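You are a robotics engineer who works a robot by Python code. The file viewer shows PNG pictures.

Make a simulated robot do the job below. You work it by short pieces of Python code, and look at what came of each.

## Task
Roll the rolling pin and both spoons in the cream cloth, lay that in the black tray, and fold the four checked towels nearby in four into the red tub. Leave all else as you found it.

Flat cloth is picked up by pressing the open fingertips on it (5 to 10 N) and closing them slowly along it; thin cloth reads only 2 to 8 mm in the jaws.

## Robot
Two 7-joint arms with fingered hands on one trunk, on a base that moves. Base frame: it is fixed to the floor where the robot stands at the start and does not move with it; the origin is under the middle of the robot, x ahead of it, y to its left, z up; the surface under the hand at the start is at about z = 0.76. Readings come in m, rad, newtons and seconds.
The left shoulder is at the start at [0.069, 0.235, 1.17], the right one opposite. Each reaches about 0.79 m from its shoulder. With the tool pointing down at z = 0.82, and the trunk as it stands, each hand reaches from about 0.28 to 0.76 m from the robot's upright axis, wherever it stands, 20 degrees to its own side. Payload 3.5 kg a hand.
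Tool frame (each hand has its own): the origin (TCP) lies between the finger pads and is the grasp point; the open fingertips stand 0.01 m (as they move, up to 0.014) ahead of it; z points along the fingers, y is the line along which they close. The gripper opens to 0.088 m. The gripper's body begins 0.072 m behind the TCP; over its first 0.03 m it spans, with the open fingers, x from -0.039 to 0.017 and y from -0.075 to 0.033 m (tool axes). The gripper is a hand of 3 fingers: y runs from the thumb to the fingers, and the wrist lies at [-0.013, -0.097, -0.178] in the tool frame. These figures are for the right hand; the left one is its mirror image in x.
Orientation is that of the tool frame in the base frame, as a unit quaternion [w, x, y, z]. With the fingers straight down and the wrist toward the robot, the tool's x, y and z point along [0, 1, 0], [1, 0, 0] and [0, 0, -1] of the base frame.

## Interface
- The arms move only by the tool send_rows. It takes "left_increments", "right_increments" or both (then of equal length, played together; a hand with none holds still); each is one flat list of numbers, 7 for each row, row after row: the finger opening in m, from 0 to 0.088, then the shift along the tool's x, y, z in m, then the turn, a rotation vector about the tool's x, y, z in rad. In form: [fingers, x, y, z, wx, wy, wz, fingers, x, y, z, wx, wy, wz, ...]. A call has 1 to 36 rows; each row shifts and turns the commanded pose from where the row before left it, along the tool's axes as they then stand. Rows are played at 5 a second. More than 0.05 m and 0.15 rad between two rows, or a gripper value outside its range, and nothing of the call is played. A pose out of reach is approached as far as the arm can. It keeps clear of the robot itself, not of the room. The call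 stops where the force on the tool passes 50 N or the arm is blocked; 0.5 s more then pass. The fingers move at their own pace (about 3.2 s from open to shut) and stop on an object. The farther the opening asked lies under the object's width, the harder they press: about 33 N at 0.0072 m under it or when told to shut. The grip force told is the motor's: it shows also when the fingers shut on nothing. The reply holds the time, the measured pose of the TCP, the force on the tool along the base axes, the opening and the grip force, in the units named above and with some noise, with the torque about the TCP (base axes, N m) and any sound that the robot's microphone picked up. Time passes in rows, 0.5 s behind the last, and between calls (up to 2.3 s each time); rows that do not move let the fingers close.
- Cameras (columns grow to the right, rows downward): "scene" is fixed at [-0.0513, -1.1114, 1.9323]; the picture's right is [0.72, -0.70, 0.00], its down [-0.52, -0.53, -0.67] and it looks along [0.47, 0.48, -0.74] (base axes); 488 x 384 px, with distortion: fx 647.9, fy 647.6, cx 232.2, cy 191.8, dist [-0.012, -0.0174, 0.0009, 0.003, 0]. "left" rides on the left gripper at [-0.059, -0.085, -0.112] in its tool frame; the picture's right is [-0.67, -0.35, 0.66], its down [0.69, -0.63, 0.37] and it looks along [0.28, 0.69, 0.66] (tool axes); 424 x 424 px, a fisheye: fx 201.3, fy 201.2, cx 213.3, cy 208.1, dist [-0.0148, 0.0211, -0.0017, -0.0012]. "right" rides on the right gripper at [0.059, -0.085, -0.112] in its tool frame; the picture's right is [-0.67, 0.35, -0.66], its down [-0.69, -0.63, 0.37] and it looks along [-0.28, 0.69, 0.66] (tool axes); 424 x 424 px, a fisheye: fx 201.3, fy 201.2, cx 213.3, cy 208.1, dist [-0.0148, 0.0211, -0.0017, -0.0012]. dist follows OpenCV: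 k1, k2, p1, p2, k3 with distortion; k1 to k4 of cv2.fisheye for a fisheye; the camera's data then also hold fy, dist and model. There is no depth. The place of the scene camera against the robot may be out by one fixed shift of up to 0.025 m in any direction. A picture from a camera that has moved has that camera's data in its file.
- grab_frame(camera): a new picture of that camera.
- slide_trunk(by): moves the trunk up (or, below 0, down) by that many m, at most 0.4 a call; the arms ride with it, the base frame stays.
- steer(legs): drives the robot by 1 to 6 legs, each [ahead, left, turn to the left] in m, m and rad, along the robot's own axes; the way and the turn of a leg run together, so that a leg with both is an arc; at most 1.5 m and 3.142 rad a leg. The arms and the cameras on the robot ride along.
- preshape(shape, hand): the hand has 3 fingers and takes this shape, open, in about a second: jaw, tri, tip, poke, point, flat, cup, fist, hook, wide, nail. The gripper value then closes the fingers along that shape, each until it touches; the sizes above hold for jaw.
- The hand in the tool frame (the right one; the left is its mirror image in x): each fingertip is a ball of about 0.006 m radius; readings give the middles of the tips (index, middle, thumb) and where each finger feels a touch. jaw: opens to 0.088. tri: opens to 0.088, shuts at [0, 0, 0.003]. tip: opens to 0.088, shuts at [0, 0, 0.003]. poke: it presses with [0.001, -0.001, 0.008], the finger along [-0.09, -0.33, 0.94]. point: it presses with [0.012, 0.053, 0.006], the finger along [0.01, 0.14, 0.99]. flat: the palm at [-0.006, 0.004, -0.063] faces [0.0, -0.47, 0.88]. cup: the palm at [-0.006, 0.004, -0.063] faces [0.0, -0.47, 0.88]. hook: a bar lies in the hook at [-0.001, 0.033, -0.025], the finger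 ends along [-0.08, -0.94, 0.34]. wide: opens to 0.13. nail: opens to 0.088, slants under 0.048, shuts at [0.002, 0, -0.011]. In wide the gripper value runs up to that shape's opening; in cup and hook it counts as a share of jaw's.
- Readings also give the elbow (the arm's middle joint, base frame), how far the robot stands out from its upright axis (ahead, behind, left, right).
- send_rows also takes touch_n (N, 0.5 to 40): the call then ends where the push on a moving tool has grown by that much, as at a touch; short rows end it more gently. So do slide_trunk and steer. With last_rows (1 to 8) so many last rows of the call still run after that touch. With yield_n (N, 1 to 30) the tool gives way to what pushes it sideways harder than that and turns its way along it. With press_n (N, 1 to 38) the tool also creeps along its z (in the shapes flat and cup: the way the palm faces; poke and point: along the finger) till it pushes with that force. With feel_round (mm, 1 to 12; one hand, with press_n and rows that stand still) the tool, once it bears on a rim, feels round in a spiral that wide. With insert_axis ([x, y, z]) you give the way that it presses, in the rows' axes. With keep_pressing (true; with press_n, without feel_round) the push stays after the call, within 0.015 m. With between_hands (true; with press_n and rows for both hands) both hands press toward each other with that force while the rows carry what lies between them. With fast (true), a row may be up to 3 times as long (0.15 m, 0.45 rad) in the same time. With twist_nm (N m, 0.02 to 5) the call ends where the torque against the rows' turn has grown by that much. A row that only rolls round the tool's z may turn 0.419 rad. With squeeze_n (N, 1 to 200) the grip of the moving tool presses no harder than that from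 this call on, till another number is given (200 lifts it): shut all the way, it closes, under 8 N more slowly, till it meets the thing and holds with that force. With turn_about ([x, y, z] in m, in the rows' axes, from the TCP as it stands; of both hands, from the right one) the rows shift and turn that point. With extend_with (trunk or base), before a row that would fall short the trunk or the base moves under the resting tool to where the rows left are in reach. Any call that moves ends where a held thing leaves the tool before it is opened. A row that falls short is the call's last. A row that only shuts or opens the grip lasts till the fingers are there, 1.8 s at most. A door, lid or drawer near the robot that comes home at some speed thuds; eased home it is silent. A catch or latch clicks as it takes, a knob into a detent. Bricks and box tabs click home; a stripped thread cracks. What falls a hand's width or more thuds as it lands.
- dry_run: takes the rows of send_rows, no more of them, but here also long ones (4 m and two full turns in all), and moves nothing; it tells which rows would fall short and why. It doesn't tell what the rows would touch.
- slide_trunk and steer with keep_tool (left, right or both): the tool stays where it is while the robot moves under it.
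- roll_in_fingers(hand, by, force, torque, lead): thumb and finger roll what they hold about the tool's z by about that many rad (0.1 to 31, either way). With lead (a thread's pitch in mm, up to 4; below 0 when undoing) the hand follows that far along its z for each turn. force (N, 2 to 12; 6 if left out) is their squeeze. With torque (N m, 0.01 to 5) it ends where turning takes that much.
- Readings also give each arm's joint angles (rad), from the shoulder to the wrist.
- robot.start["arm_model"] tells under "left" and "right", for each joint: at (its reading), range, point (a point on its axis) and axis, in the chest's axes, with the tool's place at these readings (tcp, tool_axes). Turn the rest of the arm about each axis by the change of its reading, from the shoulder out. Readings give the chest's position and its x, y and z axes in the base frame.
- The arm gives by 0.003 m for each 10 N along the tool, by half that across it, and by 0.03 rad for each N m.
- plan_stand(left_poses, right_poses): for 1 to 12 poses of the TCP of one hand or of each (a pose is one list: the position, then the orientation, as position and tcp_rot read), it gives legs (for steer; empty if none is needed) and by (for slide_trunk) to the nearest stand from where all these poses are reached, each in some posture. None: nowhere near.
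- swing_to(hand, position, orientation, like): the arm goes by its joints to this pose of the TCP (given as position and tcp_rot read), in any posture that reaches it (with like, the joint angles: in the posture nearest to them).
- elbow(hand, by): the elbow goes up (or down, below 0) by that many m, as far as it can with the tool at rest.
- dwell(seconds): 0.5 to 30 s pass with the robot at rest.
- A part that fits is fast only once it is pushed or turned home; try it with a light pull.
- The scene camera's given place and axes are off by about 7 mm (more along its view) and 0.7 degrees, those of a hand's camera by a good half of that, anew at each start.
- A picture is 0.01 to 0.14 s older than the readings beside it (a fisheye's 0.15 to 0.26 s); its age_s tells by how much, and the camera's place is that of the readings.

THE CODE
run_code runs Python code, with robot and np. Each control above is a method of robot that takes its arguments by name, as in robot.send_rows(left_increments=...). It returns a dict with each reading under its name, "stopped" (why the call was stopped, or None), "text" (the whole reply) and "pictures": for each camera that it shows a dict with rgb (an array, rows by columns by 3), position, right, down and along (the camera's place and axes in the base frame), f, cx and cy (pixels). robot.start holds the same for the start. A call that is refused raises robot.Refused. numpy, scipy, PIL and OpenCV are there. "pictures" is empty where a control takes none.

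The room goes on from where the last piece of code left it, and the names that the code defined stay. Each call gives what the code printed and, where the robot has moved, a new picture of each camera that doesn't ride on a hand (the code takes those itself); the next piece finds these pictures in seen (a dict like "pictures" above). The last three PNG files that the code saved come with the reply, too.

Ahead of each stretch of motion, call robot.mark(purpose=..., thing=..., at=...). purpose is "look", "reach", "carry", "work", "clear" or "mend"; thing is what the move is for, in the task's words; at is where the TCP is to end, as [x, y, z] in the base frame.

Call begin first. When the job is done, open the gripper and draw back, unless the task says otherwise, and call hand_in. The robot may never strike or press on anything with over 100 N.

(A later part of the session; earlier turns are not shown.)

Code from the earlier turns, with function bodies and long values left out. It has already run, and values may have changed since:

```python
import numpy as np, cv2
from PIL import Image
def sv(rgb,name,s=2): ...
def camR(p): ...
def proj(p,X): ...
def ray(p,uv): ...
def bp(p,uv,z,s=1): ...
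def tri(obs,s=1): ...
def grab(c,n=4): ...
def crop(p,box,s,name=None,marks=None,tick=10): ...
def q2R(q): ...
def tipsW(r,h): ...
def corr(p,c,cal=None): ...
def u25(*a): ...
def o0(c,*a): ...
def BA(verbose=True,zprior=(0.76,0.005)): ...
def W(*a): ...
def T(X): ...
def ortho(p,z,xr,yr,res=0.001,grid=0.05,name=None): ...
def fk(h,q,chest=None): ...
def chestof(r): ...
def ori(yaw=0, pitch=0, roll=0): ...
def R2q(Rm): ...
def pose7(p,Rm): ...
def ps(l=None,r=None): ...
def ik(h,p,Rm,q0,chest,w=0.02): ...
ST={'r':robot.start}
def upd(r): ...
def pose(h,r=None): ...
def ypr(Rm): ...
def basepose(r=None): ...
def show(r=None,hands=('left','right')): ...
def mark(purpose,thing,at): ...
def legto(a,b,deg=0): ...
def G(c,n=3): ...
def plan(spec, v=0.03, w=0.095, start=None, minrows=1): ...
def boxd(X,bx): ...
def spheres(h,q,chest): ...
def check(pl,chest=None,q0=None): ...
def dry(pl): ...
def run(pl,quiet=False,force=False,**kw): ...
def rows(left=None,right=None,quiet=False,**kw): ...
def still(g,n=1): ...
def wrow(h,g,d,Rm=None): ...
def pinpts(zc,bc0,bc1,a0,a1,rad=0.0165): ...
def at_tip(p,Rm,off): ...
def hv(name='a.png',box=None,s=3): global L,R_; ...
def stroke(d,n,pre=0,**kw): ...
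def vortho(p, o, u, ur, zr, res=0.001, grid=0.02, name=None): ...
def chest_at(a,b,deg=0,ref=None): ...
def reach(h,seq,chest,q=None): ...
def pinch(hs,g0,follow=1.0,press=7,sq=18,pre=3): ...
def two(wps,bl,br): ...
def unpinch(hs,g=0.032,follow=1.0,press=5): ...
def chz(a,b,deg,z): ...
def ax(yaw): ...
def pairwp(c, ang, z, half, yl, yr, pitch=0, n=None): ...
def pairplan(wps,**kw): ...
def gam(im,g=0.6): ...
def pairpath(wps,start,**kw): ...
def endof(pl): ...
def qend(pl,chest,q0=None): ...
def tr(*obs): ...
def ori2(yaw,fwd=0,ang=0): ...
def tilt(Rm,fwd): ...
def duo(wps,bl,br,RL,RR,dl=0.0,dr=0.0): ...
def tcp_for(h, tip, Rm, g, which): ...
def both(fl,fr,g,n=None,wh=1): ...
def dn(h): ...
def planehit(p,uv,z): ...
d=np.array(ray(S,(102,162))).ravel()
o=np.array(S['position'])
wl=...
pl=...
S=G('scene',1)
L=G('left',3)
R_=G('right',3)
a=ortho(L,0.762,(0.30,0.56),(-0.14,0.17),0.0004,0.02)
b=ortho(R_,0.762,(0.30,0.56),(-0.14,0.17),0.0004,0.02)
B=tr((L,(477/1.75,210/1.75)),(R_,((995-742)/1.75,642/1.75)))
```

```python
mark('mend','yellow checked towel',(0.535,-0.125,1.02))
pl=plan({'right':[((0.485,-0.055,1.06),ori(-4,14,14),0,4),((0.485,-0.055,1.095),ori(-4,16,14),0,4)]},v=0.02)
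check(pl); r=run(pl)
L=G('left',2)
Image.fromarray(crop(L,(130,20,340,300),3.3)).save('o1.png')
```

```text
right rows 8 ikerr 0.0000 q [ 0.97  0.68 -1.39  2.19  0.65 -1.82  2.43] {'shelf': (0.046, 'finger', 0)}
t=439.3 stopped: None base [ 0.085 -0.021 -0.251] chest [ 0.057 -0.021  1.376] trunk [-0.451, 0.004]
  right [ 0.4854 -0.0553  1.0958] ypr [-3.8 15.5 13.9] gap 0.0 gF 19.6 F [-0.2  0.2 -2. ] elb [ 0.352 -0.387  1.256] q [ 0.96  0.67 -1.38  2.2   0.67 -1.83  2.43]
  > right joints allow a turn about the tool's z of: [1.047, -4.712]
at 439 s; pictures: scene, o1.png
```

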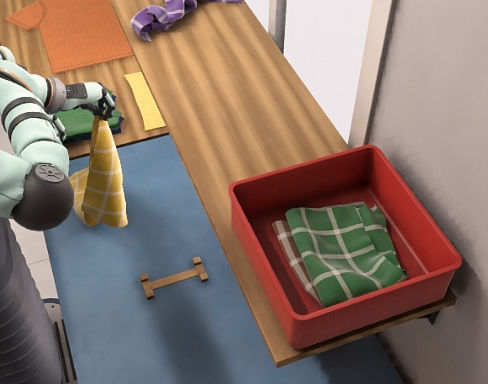

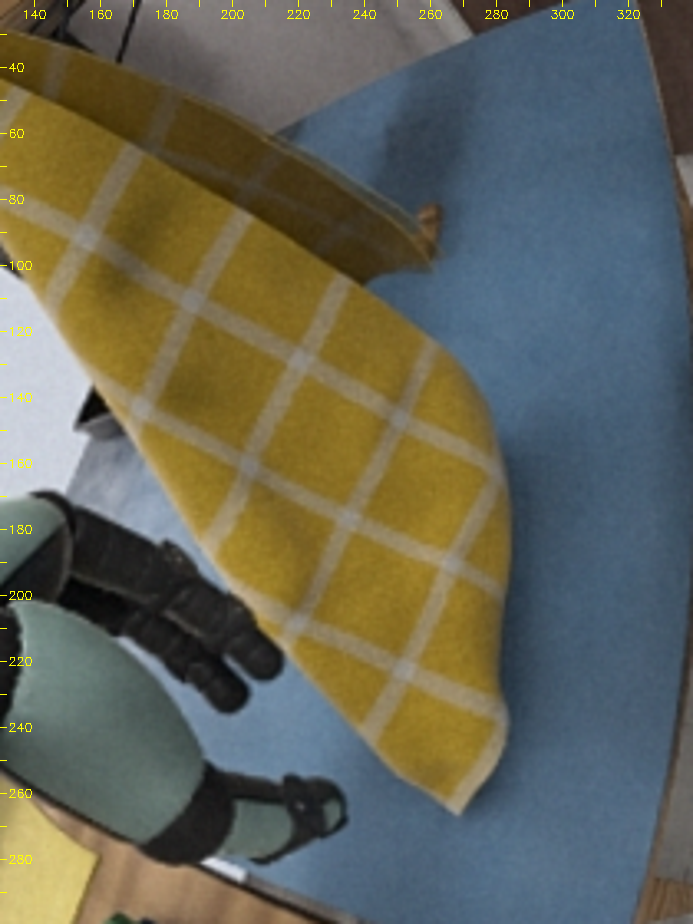

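```python
for y,ro,a1 in [(-22,28,0.385),(-16,28,0.385),(-16,30,0.40),(-10,28,0.40),(-4,25,0.40)]:
    pl=plan({'right':[((0.45,-0.02,1.14),ori((y-4)/2,14,20),0,4),((a1,0.03,1.155),ori(y,12,ro),0,6)]},v=0.02)
    t=dry(pl); print(y,ro,a1,t[:150])
    if 'every row is in reach' in t: break
check(pl); r=run(pl)
L=G('left',2); R_=G('right',2); S=G('scene',2)
Image.fromarray(gam(np.hstack([L['rgb'],R_['rgb']]),0.9)).resize((1484,742),Image.BICUBIC).save('o1.png')
```

```text
-22 28 0.385 every row is in reach
right rows 10 ikerr 0.0000 q [ 0.56  0.1  -1.19  2.29  0.74 -2.71  2.81] {}
t=443.7 stopped: None base [ 0.085 -0.021 -0.251] chest [ 0.056 -0.02   1.376] trunk [-0.451, 0.004]
  right [0.3852 0.0308 1.1545] ypr [-22.1  12.1  28.3] gap 0.0 gF 19.8 F [ 1.   1.3 -0.3] elb [ 0.235 -0.239  1.108] q [ 0.44  0.04 -1.15  2.28  0.5  -2.56  2.54]
  > right joints allow a turn about the tool's z of: [0.175, -4.363]
at 444 s; pictures: scene, o1.png
```

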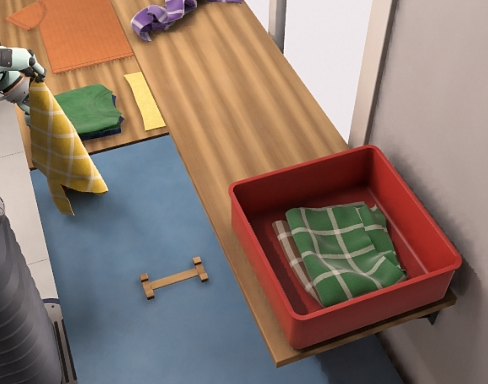

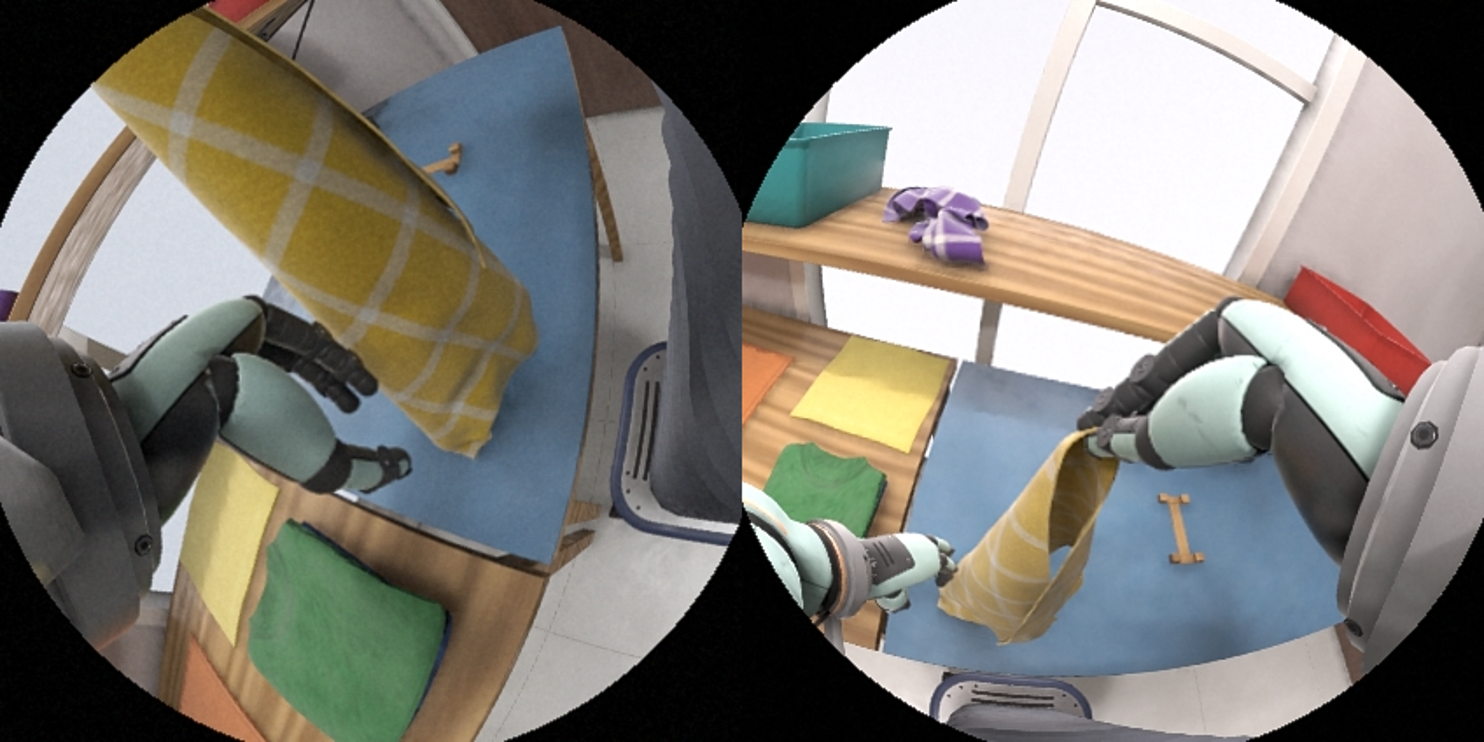

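```python
S=G('scene');L=G('left');R=G('right')
show(ST['r'])
crop(S,(0,0,488,384),2.2,'s.png',tick=20)
crop(L,(0,0,424,424),2.2,'l.png',tick=20)
crop(R,(0,0,424,424),2.2,'r.png',tick=20)
print(T(L['position']),T(R['position']),T(S['position']))
```

```text
t=443.7 stopped: None base [ 0.085 -0.021 -0.251] chest [ 0.056 -0.02   1.376] trunk [-0.451, 0.004]
  left [0.3683 0.1305 0.9001] ypr [-39.9  -0.1  -0.1] gap 0.0311 gF 0.0 F [-0.9  0.5 -0.2] elb [0.025 0.277 1.089] q [-0.31  0.23 -0.3   2.    0.76 -1.24 -0.14]
  right [0.3852 0.0308 1.1545] ypr [-22.1  12.1  28.3] gap 0.0 gF 19.8 F [ 1.   1.3 -0.3] elb [ 0.235 -0.239  1.108] q [ 0.44  0.04 -1.15  2.28  0.5  -2.56  2.54]
  > right joints allow a turn about the tool's z of: [0.175, -4.363]
[0.2588 0.1403 1.0123] [0.29   0.0669 1.2583] [ 0.3969 -1.0334  1.9182]
at 445 s; pictures: s.png, l.png, r.png
```

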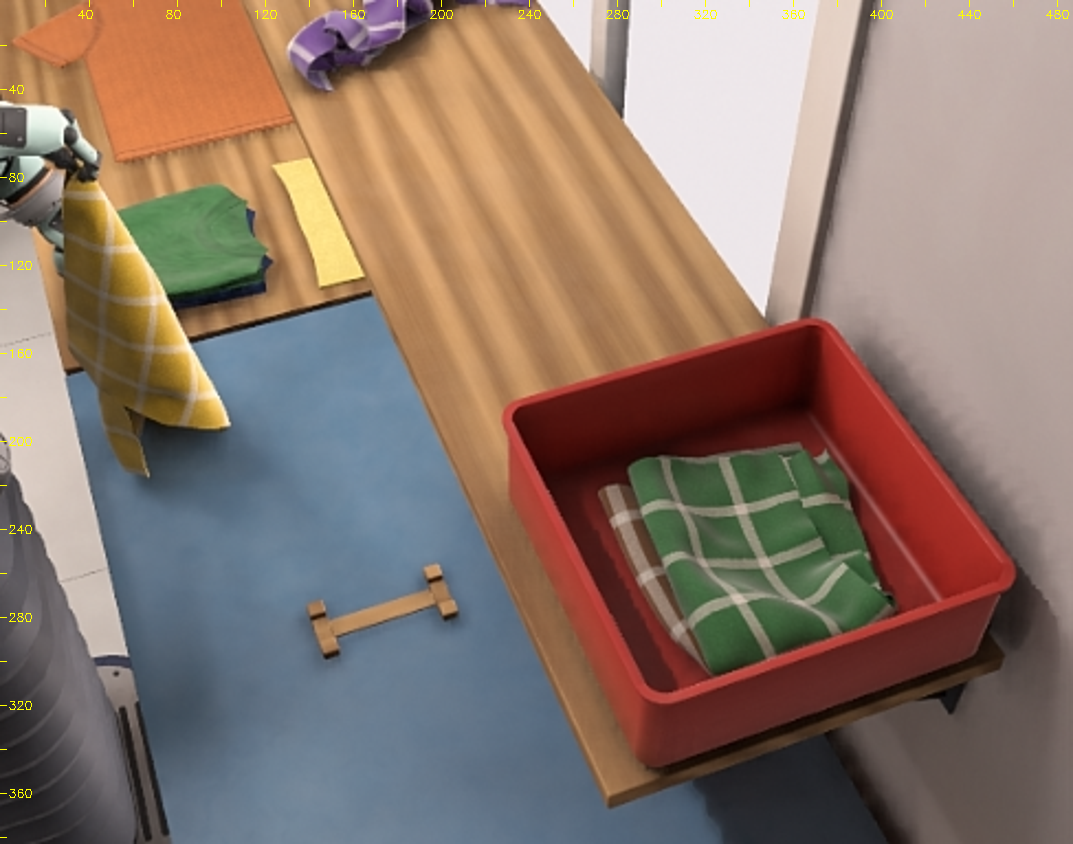

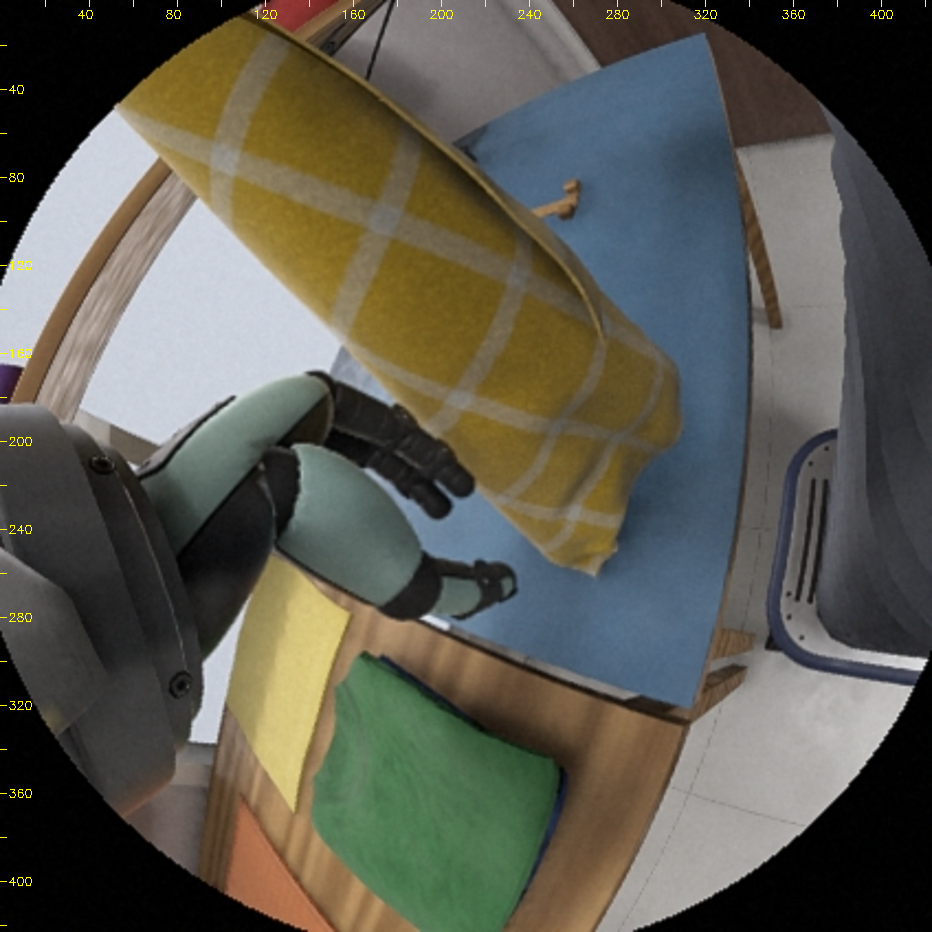

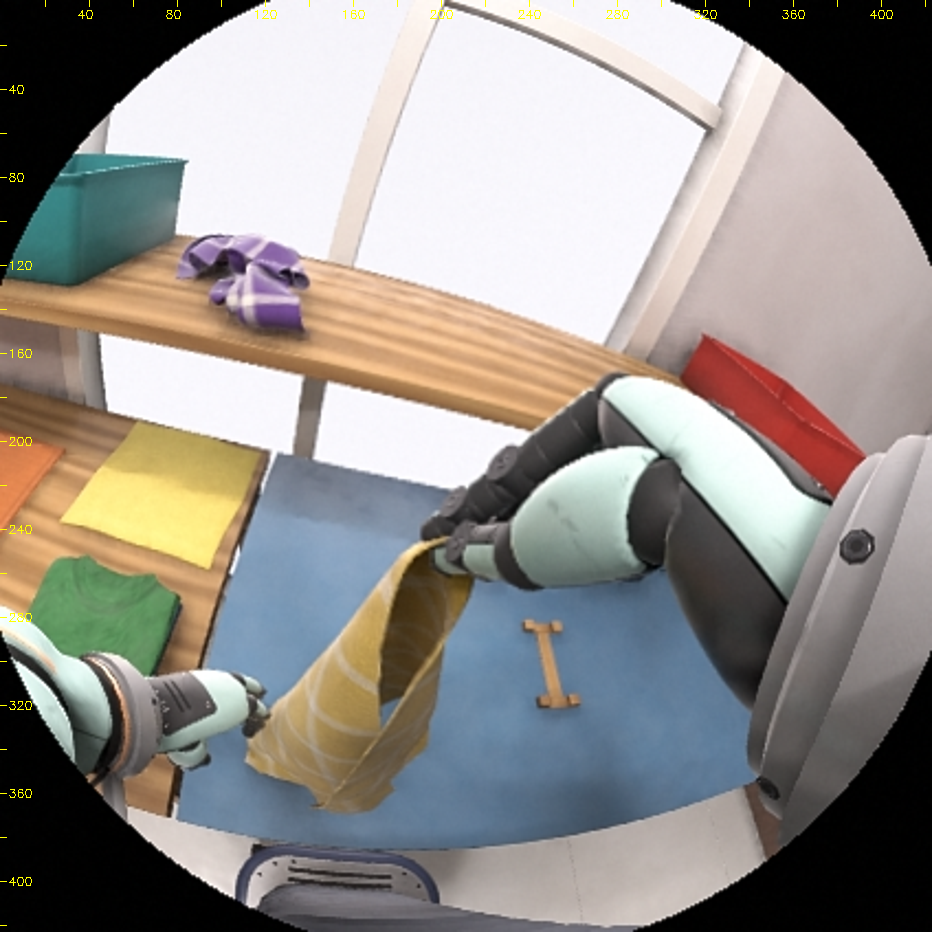

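```python
crop(S,(10,130,130,240),8,'s.png')
crop(L,(190,90,340,290),5,'l.png')
crop(R,(100,230,230,380),7,'r.png')
```

```text
at 445 s; pictures: s.png, l.png, r.png
```

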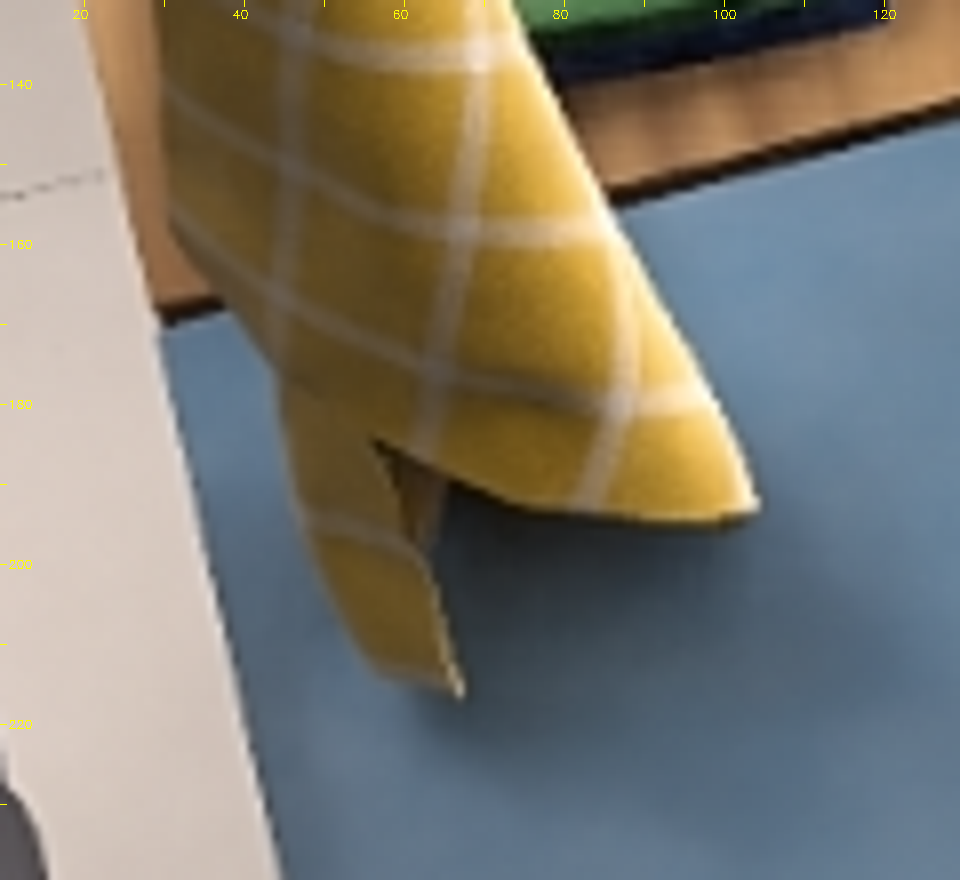

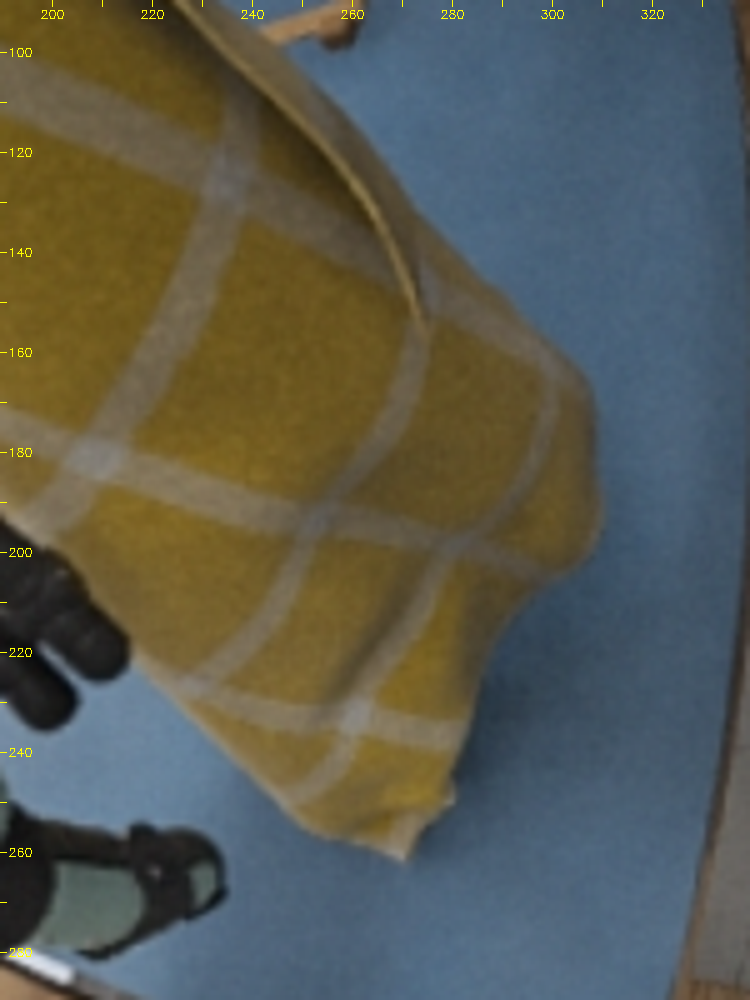

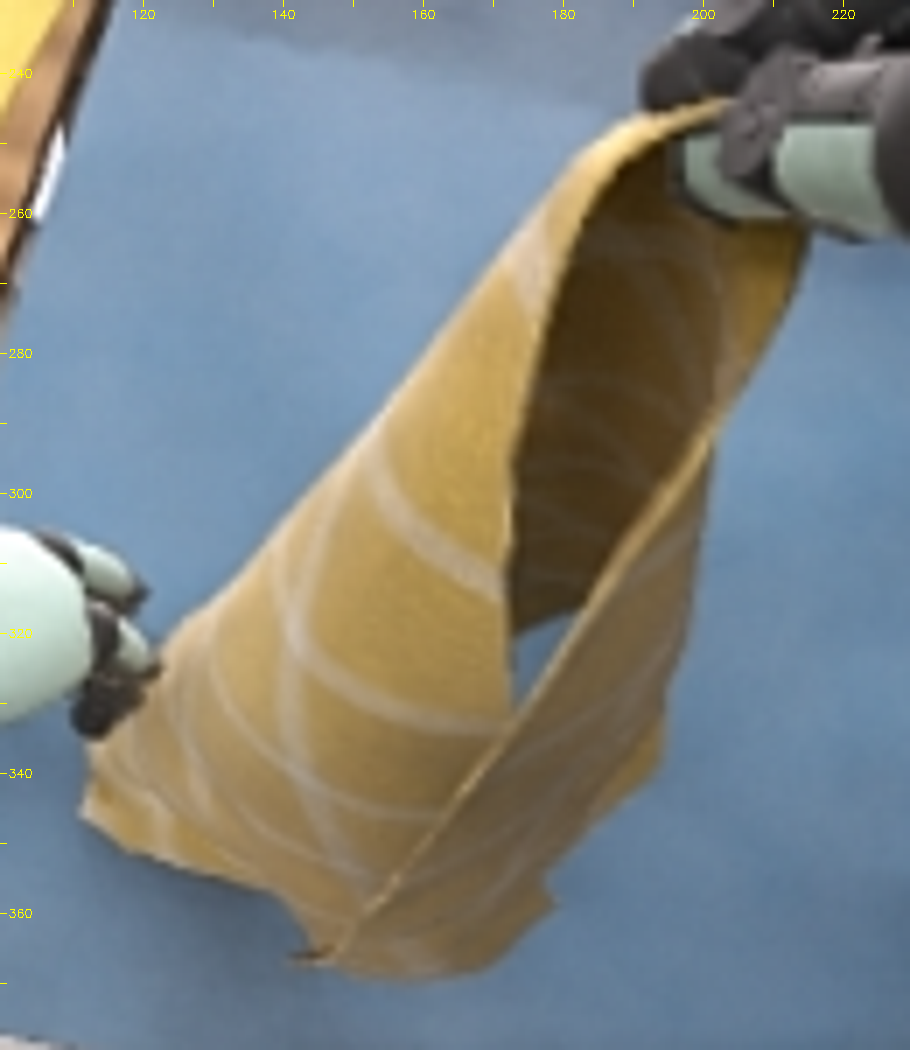

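```python
B=tr((L,(274.5,154)),(R,(146,366)),(S,(31,157)))
D=tr((S,(67,216)),(R,(178.5,359)))
print(planehit(S,(67,216),0.76),planehit(S,(57,214),0.76))
print(planehit(L,(308,170),0.765),planehit(L,(309,195),0.765),planehit(L,(270,261),0.762),planehit(L,(280,249),0.762))
X=tr((S,(104,193)),(R,(160,325)))
for z in (0.76,0.78,0.8,0.82,0.85): print(z,planehit(S,(104,193),z),proj(R,W(planehit(S,(104,193),z))),proj(L,W(planehit(S,(104,193),z))))
```

```text
[0.3279 0.0594 0.914 ] [array([-4.9, -7.2]), array([-4.5,  1.3]), array([0.9, 2.1])]
[ 0.3679 -0.0214  0.7937] [array([ 0.3, -0.1]), array([0.1, 0.2])]
[0.366 0.009 0.76 ] [0.346 0.023 0.76 ]
[ 0.355 -0.011  0.765] [0.348 0.029 0.765] [0.386 0.127 0.762] [0.376 0.108 0.762]
[0.4567 0.0227 0.7852] [array([-2. ,  1.6]), array([-0.4, -2.4])]
0.76 [0.464 0.049 0.76 ] [148.184  321.5077] [241.5216 205.907 ]
0.78 [0.463 0.031 0.78 ] [156.1304 320.4325] [238.1007 191.0775]
0.8 [0.461 0.012 0.8  ] [165.0332 319.6083] [235.0281 174.8827]
0.82 [ 0.46  -0.007  0.82 ] [174.5671 318.1848] [231.1982 158.0875]
0.85 [ 0.459 -0.035  0.85 ] [189.809 315.327] [224.689  132.5896]
at 445 s; pictures: none, as the robot has not moved
```

```python
mark('work','yellow checked towel',(0.50,0.01,1.10))
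pl=plan({'right':[((0.44,0.025,1.135),ori(-20,12,28),0),((0.50,0.01,1.098),ori(-16,12,28),0)]},v=0.02)
check(pl)
r=run(pl)
S=G('scene');L=G('left');R=G('right')
crop(S,(10,60,190,250),5,'s.png')
crop(L,(130,60,340,290),4,'l.png')
crop(R,(70,230,250,400),5,'r.png')
```

```text
right rows 7 ikerr 0.0000 q [ 0.72  0.39 -1.13  2.02  0.49 -1.82  2.39] {}
t=446.5 stopped: None base [ 0.085 -0.021 -0.251] chest [ 0.057 -0.02   1.376] trunk [-0.451, 0.004]
  right [0.5007 0.008  1.0983] ypr [-16.3  12.2  27.8] gap 0.0 gF 19.8 F [-0.5  2.1 -0.5] elb [ 0.321 -0.329  1.179] q [ 0.74  0.4  -1.15  2.03  0.51 -1.86  2.43]
  > right joints allow a turn about the tool's z of: [0.698, -5.236]
at 447 s; pictures: scene, s.png, l.png, r.png
```

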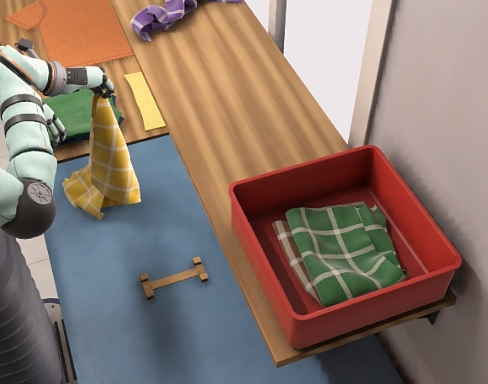

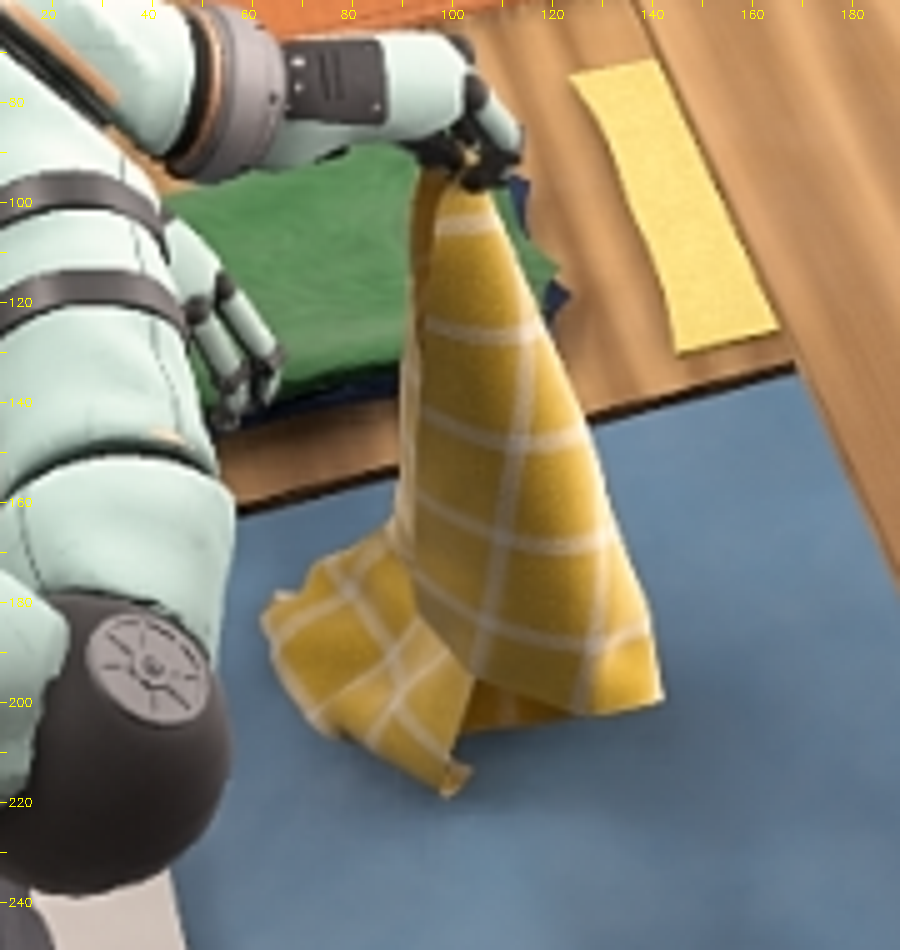

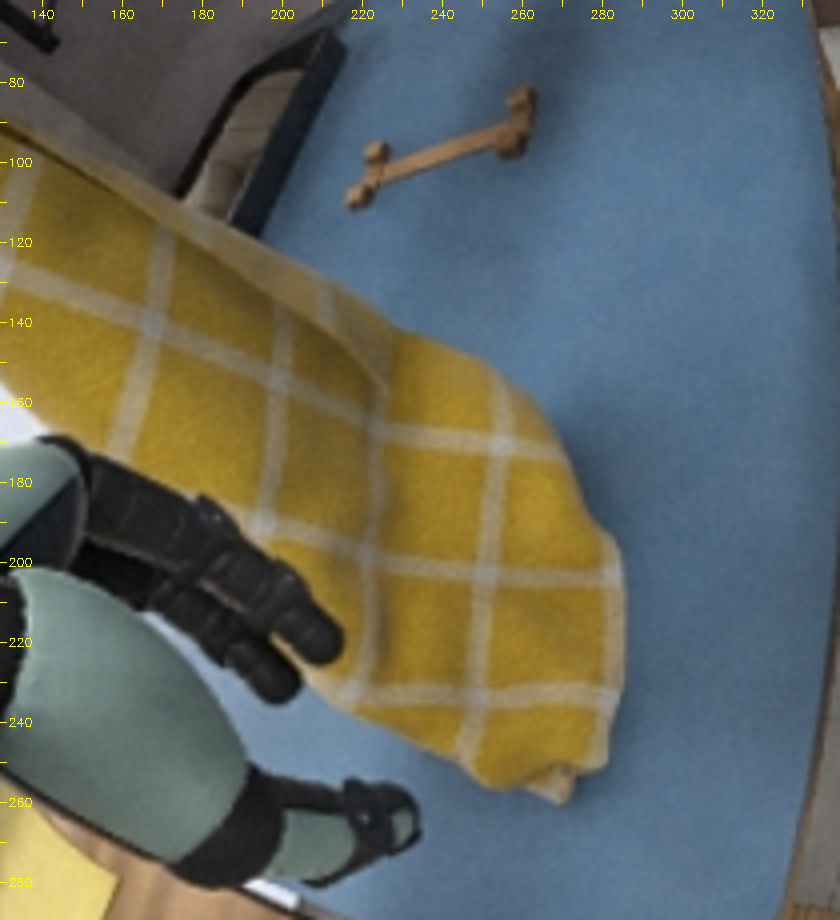

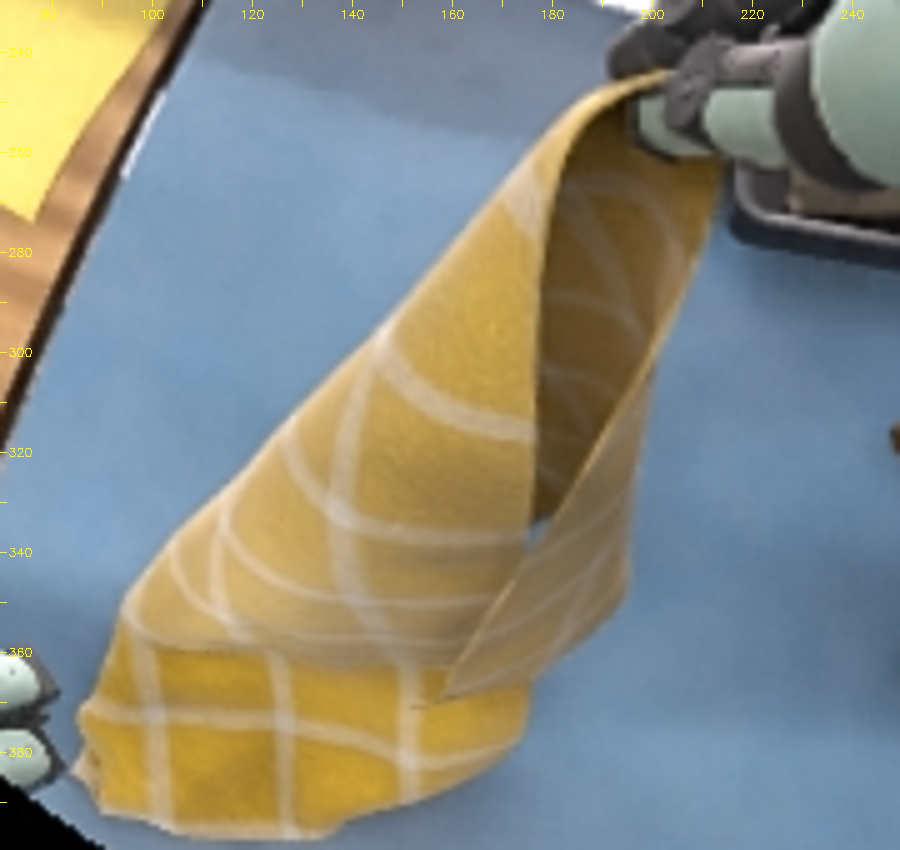

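```python
o1=ortho(S,0.765,(0.32,0.60),(-0.10,0.16),res=0.0005)
o2=ortho(L,0.765,(0.32,0.60),(-0.10,0.16),res=0.0005)
o3=ortho(R,0.765,(0.32,0.60),(-0.10,0.16),res=0.0005)
Image.fromarray(np.hstack([o1,o2,o3])).save('o.png')
crop(S,(55,165,125,230),14,'s.png')
print(planehit(S,(99.5,219),0.762),planehit(S,(104,213),0.762))
```

```text
[ 0.436 -0.029  0.762] [ 0.45  -0.014  0.762]
at 447 s; pictures: o.png, s.png
```

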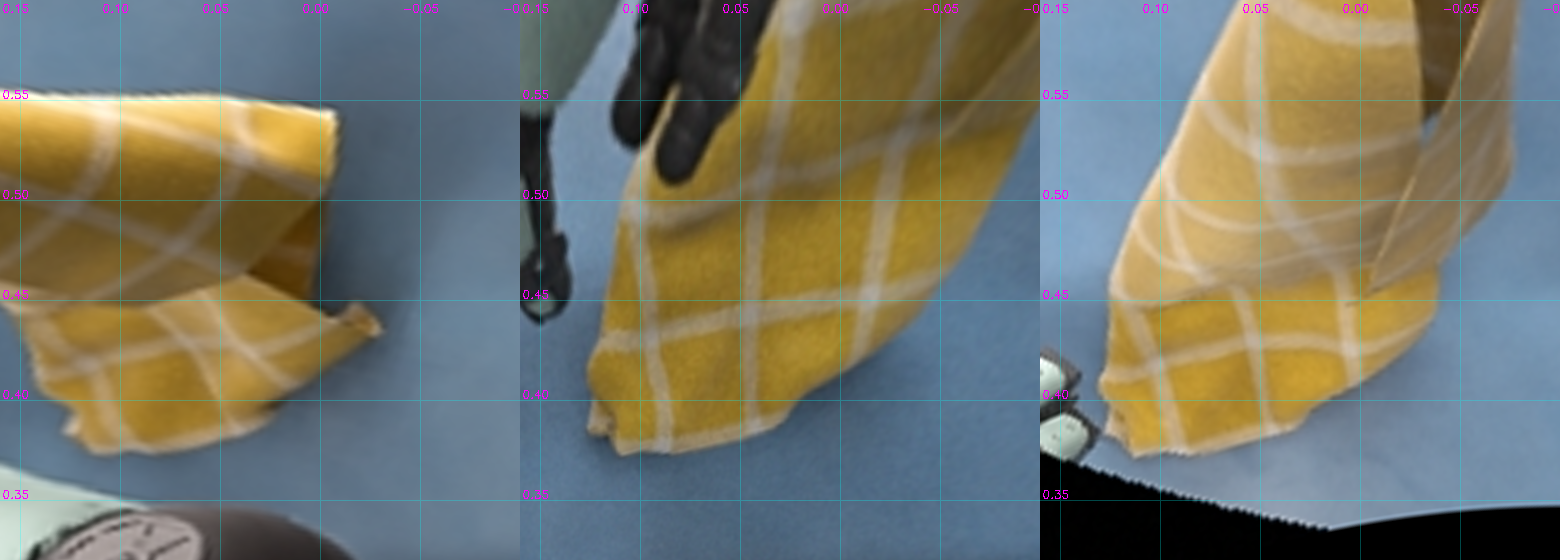

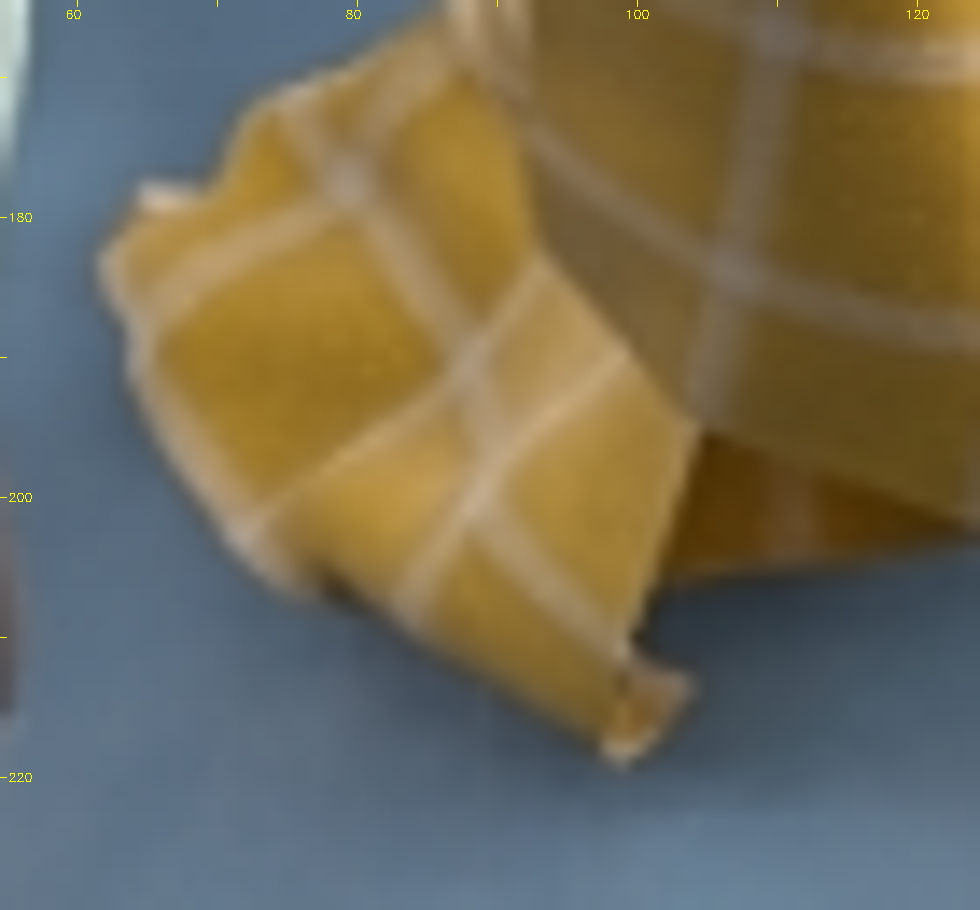

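```python
X=tr((S,(99,211)),(R,(175,378)),(L,(254,152)))
mark('work','yellow checked towel',(0.545,0.05,1.10))
pl=plan({'right':[((0.545,0.05,1.10),ori(-12,12,30),0)]},v=0.016)
check(pl)
print(dry(pl))
```

```text
[ 0.439  -0.0335  0.795 ] [array([0.1, 0. ]), array([-0.5, -0.4]), array([ 0.5, -0.7])]
right rows 4 ikerr 0.0000 q [ 0.88  0.35 -1.17  1.81  0.49 -1.57  2.33] {'shelf': (0.027, 'finger', 4)}
every row is in reach
at 447 s; pictures: scene
```

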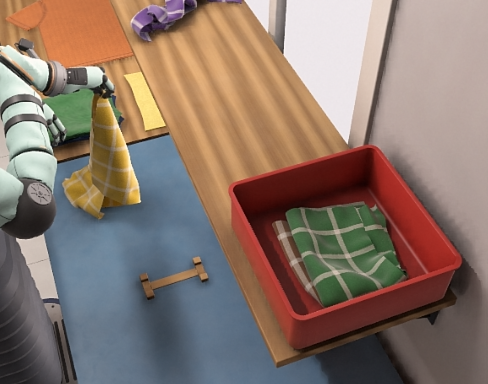

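```python
r=run(pl)
S=G('scene');L=G('left');R=G('right')
o1=ortho(S,0.765,(0.32,0.60),(-0.08,0.18),res=0.0005)
o2=ortho(L,0.765,(0.32,0.60),(-0.08,0.18),res=0.0005)
o3=ortho(R,0.765,(0.32,0.60),(-0.08,0.18),res=0.0005)
Image.fromarray(np.hstack([o1,o2,o3])).save('o.png')
crop(S,(55,145,145,230),11,'s.png')
```

```text
t=449.8 stopped: None base [ 0.085 -0.021 -0.251] chest [ 0.057 -0.02   1.377] trunk [-0.451, 0.004]
  right [0.544  0.0513 1.0998] ypr [-11.9  11.8  30.1] gap 0.0 gF 19.9 F [-0.5  1.9  0.8] elb [ 0.35  -0.304  1.206] q [ 0.88  0.35 -1.18  1.81  0.5  -1.58  2.34]
  > right joints allow a turn about the tool's z of: [1.047, -5.585]
at 450 s; pictures: scene, o.png, s.png
```

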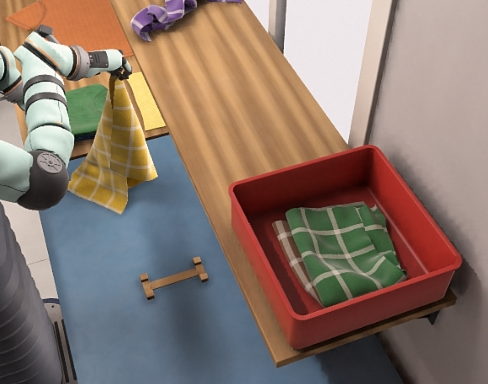

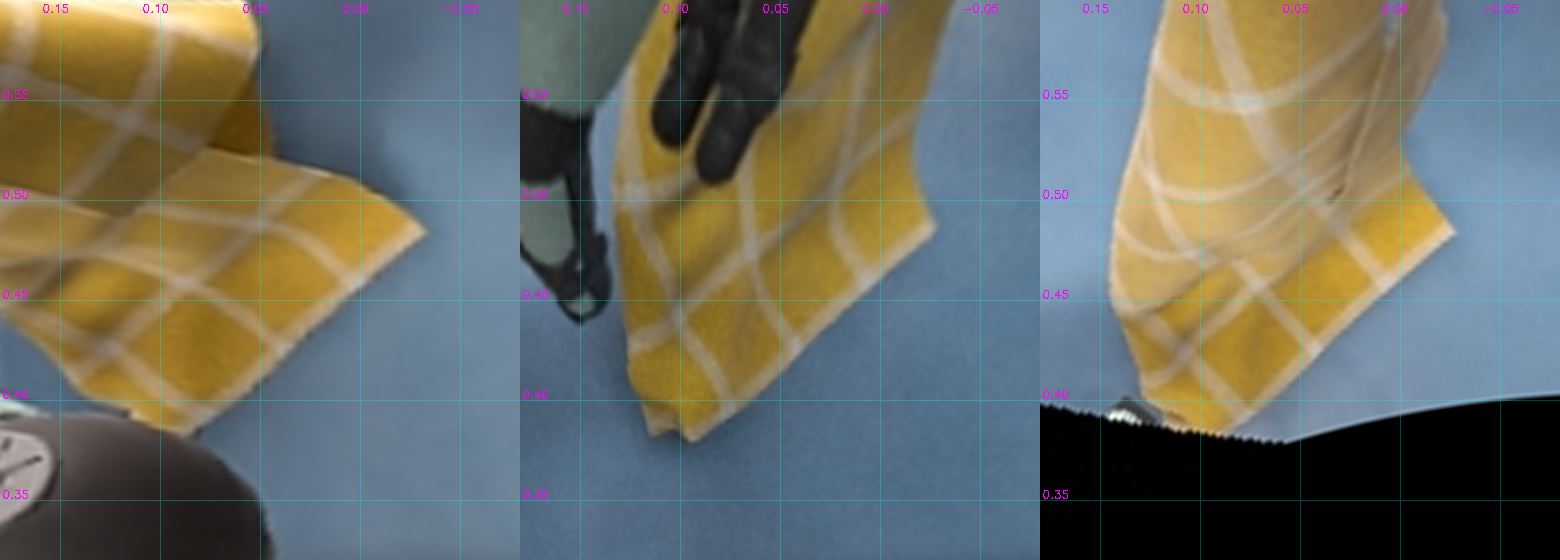

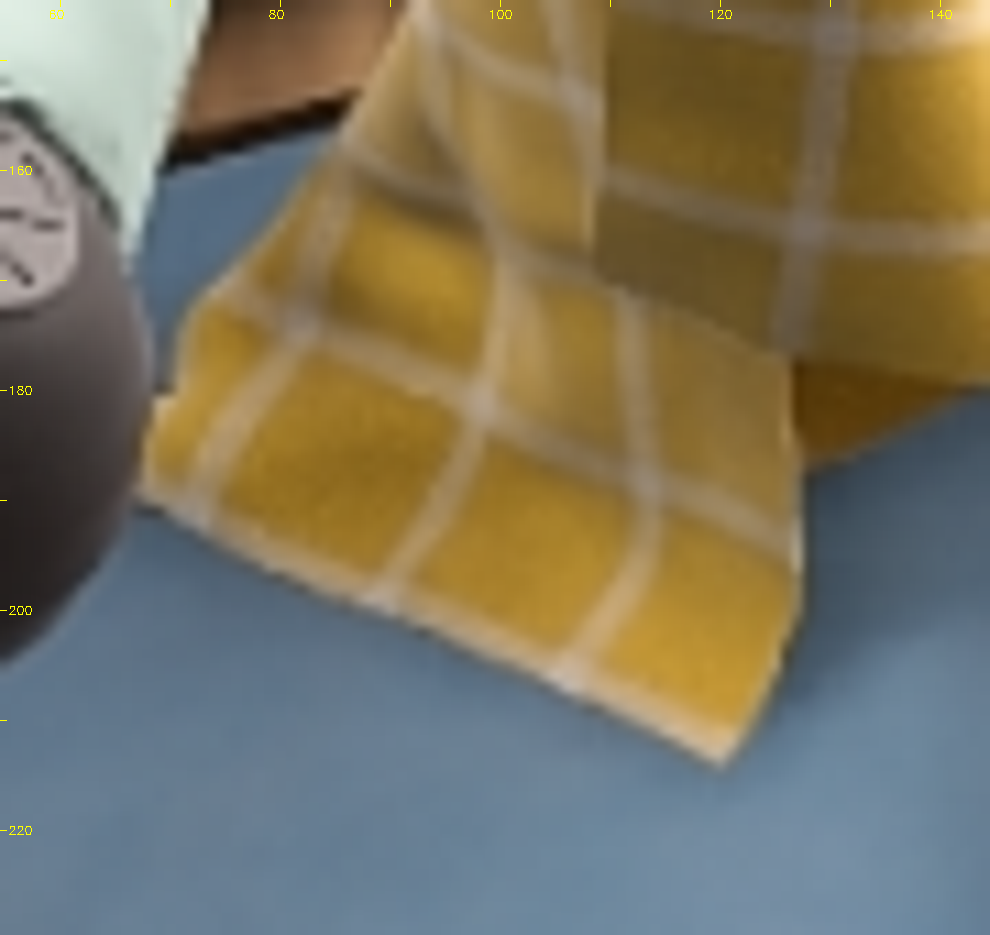

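```python
RLp=ori(35)
pl=plan({'right':[((0.556,0.07,1.068),ori(-10,18,30),0),((0.568,0.085,1.035),ori(-8,26,30),0)],
         'left':[((0.40,0.04,0.89),ori(0),0.04),((0.465,-0.015,0.83),RLp,0.045)]},v=0.025)
check(pl); print(dry(pl))
st=endof(pl) if 'endof' in globals() else None
```

```text
right rows 14 ikerr 0.0000 q [ 0.89  0.23 -1.4   1.47  0.02 -1.29  2.46] {'shelf': (-0.014, 'finger', 14)}
left rows 14 ikerr 0.0000 q [ 0.17 -0.35 -0.44  1.01 -0.52 -1.38  1.85] {}
every row is in reach
at 450 s; pictures: scene
```

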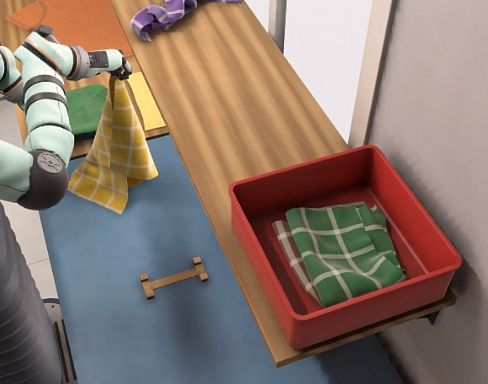

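```python
spec={'right':[((0.546,0.075,1.068),ori(-10,17,30),0),((0.547,0.095,1.04),ori(-8,22,30),0)],
         'left':[((0.40,0.04,0.89),ori(0),0.04),((0.465,-0.015,0.83),RLp,0.045)]}
pl=plan(spec,v=0.025)
check(pl); print(dry(pl))
spec2={'right':spec['right']+[(None,None,0)],'left':spec['left']+[((0.50,0.003,0.765),RLp,0.045)]}
pl2=plan(spec2,v=0.025); check(pl2); print(dry(pl2))
```

```text
right rows 14 ikerr 0.0000 q [ 0.88  0.22 -1.37  1.54  0.12 -1.36  2.43] {'shelf': (0.002, 'finger', 9)}
left rows 14 ikerr 0.0000 q [ 0.17 -0.35 -0.44  1.01 -0.52 -1.38  1.85] {}
every row is in reach
right rows 17 ikerr 0.0000 q [ 0.88  0.22 -1.38  1.54  0.12 -1.36  2.43] {'shelf': (0.002, 'finger', 9)}
left rows 17 ikerr 0.0038 q [ 0.62 -0.35 -0.44  0.2  -0.57 -1.01  2.18] {'table': (0.03, 'finger', 17)}
left hand would fall short: row 17 (row 17: the arm is stretched; short by 0.009 m and 0.0 rad; the last pose is in reach with the trunk moved by -0.1 m; with extend_with the robot looks for a place from which the rows are in reach)
at 450 s; pictures: scene
```

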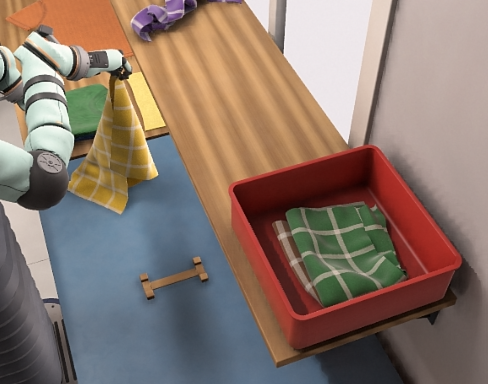

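```python
spec={'right':[((0.541,0.075,1.094),ori(-10,16,30),0),((0.537,0.098,1.088),ori(-8,20,30),0)],
         'left':[((0.40,0.04,0.905),ori(0),0.04),((0.462,-0.018,0.885),RLp,0.045)]}
pl=plan(spec,v=0.025)
check(pl)
mark('reach','corner of the yellow checked towel',(0.462,-0.018,0.835))
r=run(pl,quiet=True)
r=upd(robot.slide_trunk(by=-0.05)); show(r)
S=G('scene');L=G('left');R=G('right')
o1=ortho(S,0.765,(0.36,0.64),(-0.08,0.18),res=0.0005)
o2=ortho(L,0.765,(0.36,0.64),(-0.08,0.18),res=0.0005)
o3=ortho(R,0.765,(0.36,0.64),(-0.08,0.18),res=0.0005)
Image.fromarray(np.hstack([o1,o2,o3])).save('o.png')
crop(S,(55,125,175,230),8,'s.png')
crop(L,(60,60,340,340),3.4,'l.png')
```

```text
right rows 14 ikerr 0.0000 q [ 0.91  0.24 -1.29  1.69  0.28 -1.5   2.37] {'shelf': (0.027, 'finger', 12)}
left rows 14 ikerr 0.0000 q [ 0.09 -0.35 -0.5   1.27 -0.41 -1.58  1.77] {}
t=456.5 stopped: None base [ 0.085 -0.021 -0.251] chest [ 0.061 -0.021  1.327] trunk [-0.401, 0.054]
  left [ 0.4627 -0.0178  0.8351] ypr [34.7  0.2  0.1] gap 0.0443 gF 0.1 F [-1.1  3.  -1. ] elb [0.252 0.193 1.065] q [ 0.49  0.04 -1.1   1.32  0.46 -1.99  2.44]
  right [0.5369 0.0981 1.0391] ypr [-8.1 19.9 30.2] gap 0.0 gF 19.6 F [-0.3  1.4  1.7] elb [ 0.352 -0.267  1.151] q [ 0.91  0.23 -1.29  1.7   0.29 -1.53  2.37]
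at 457 s; pictures: scene, o.png, s.png, l.png
```

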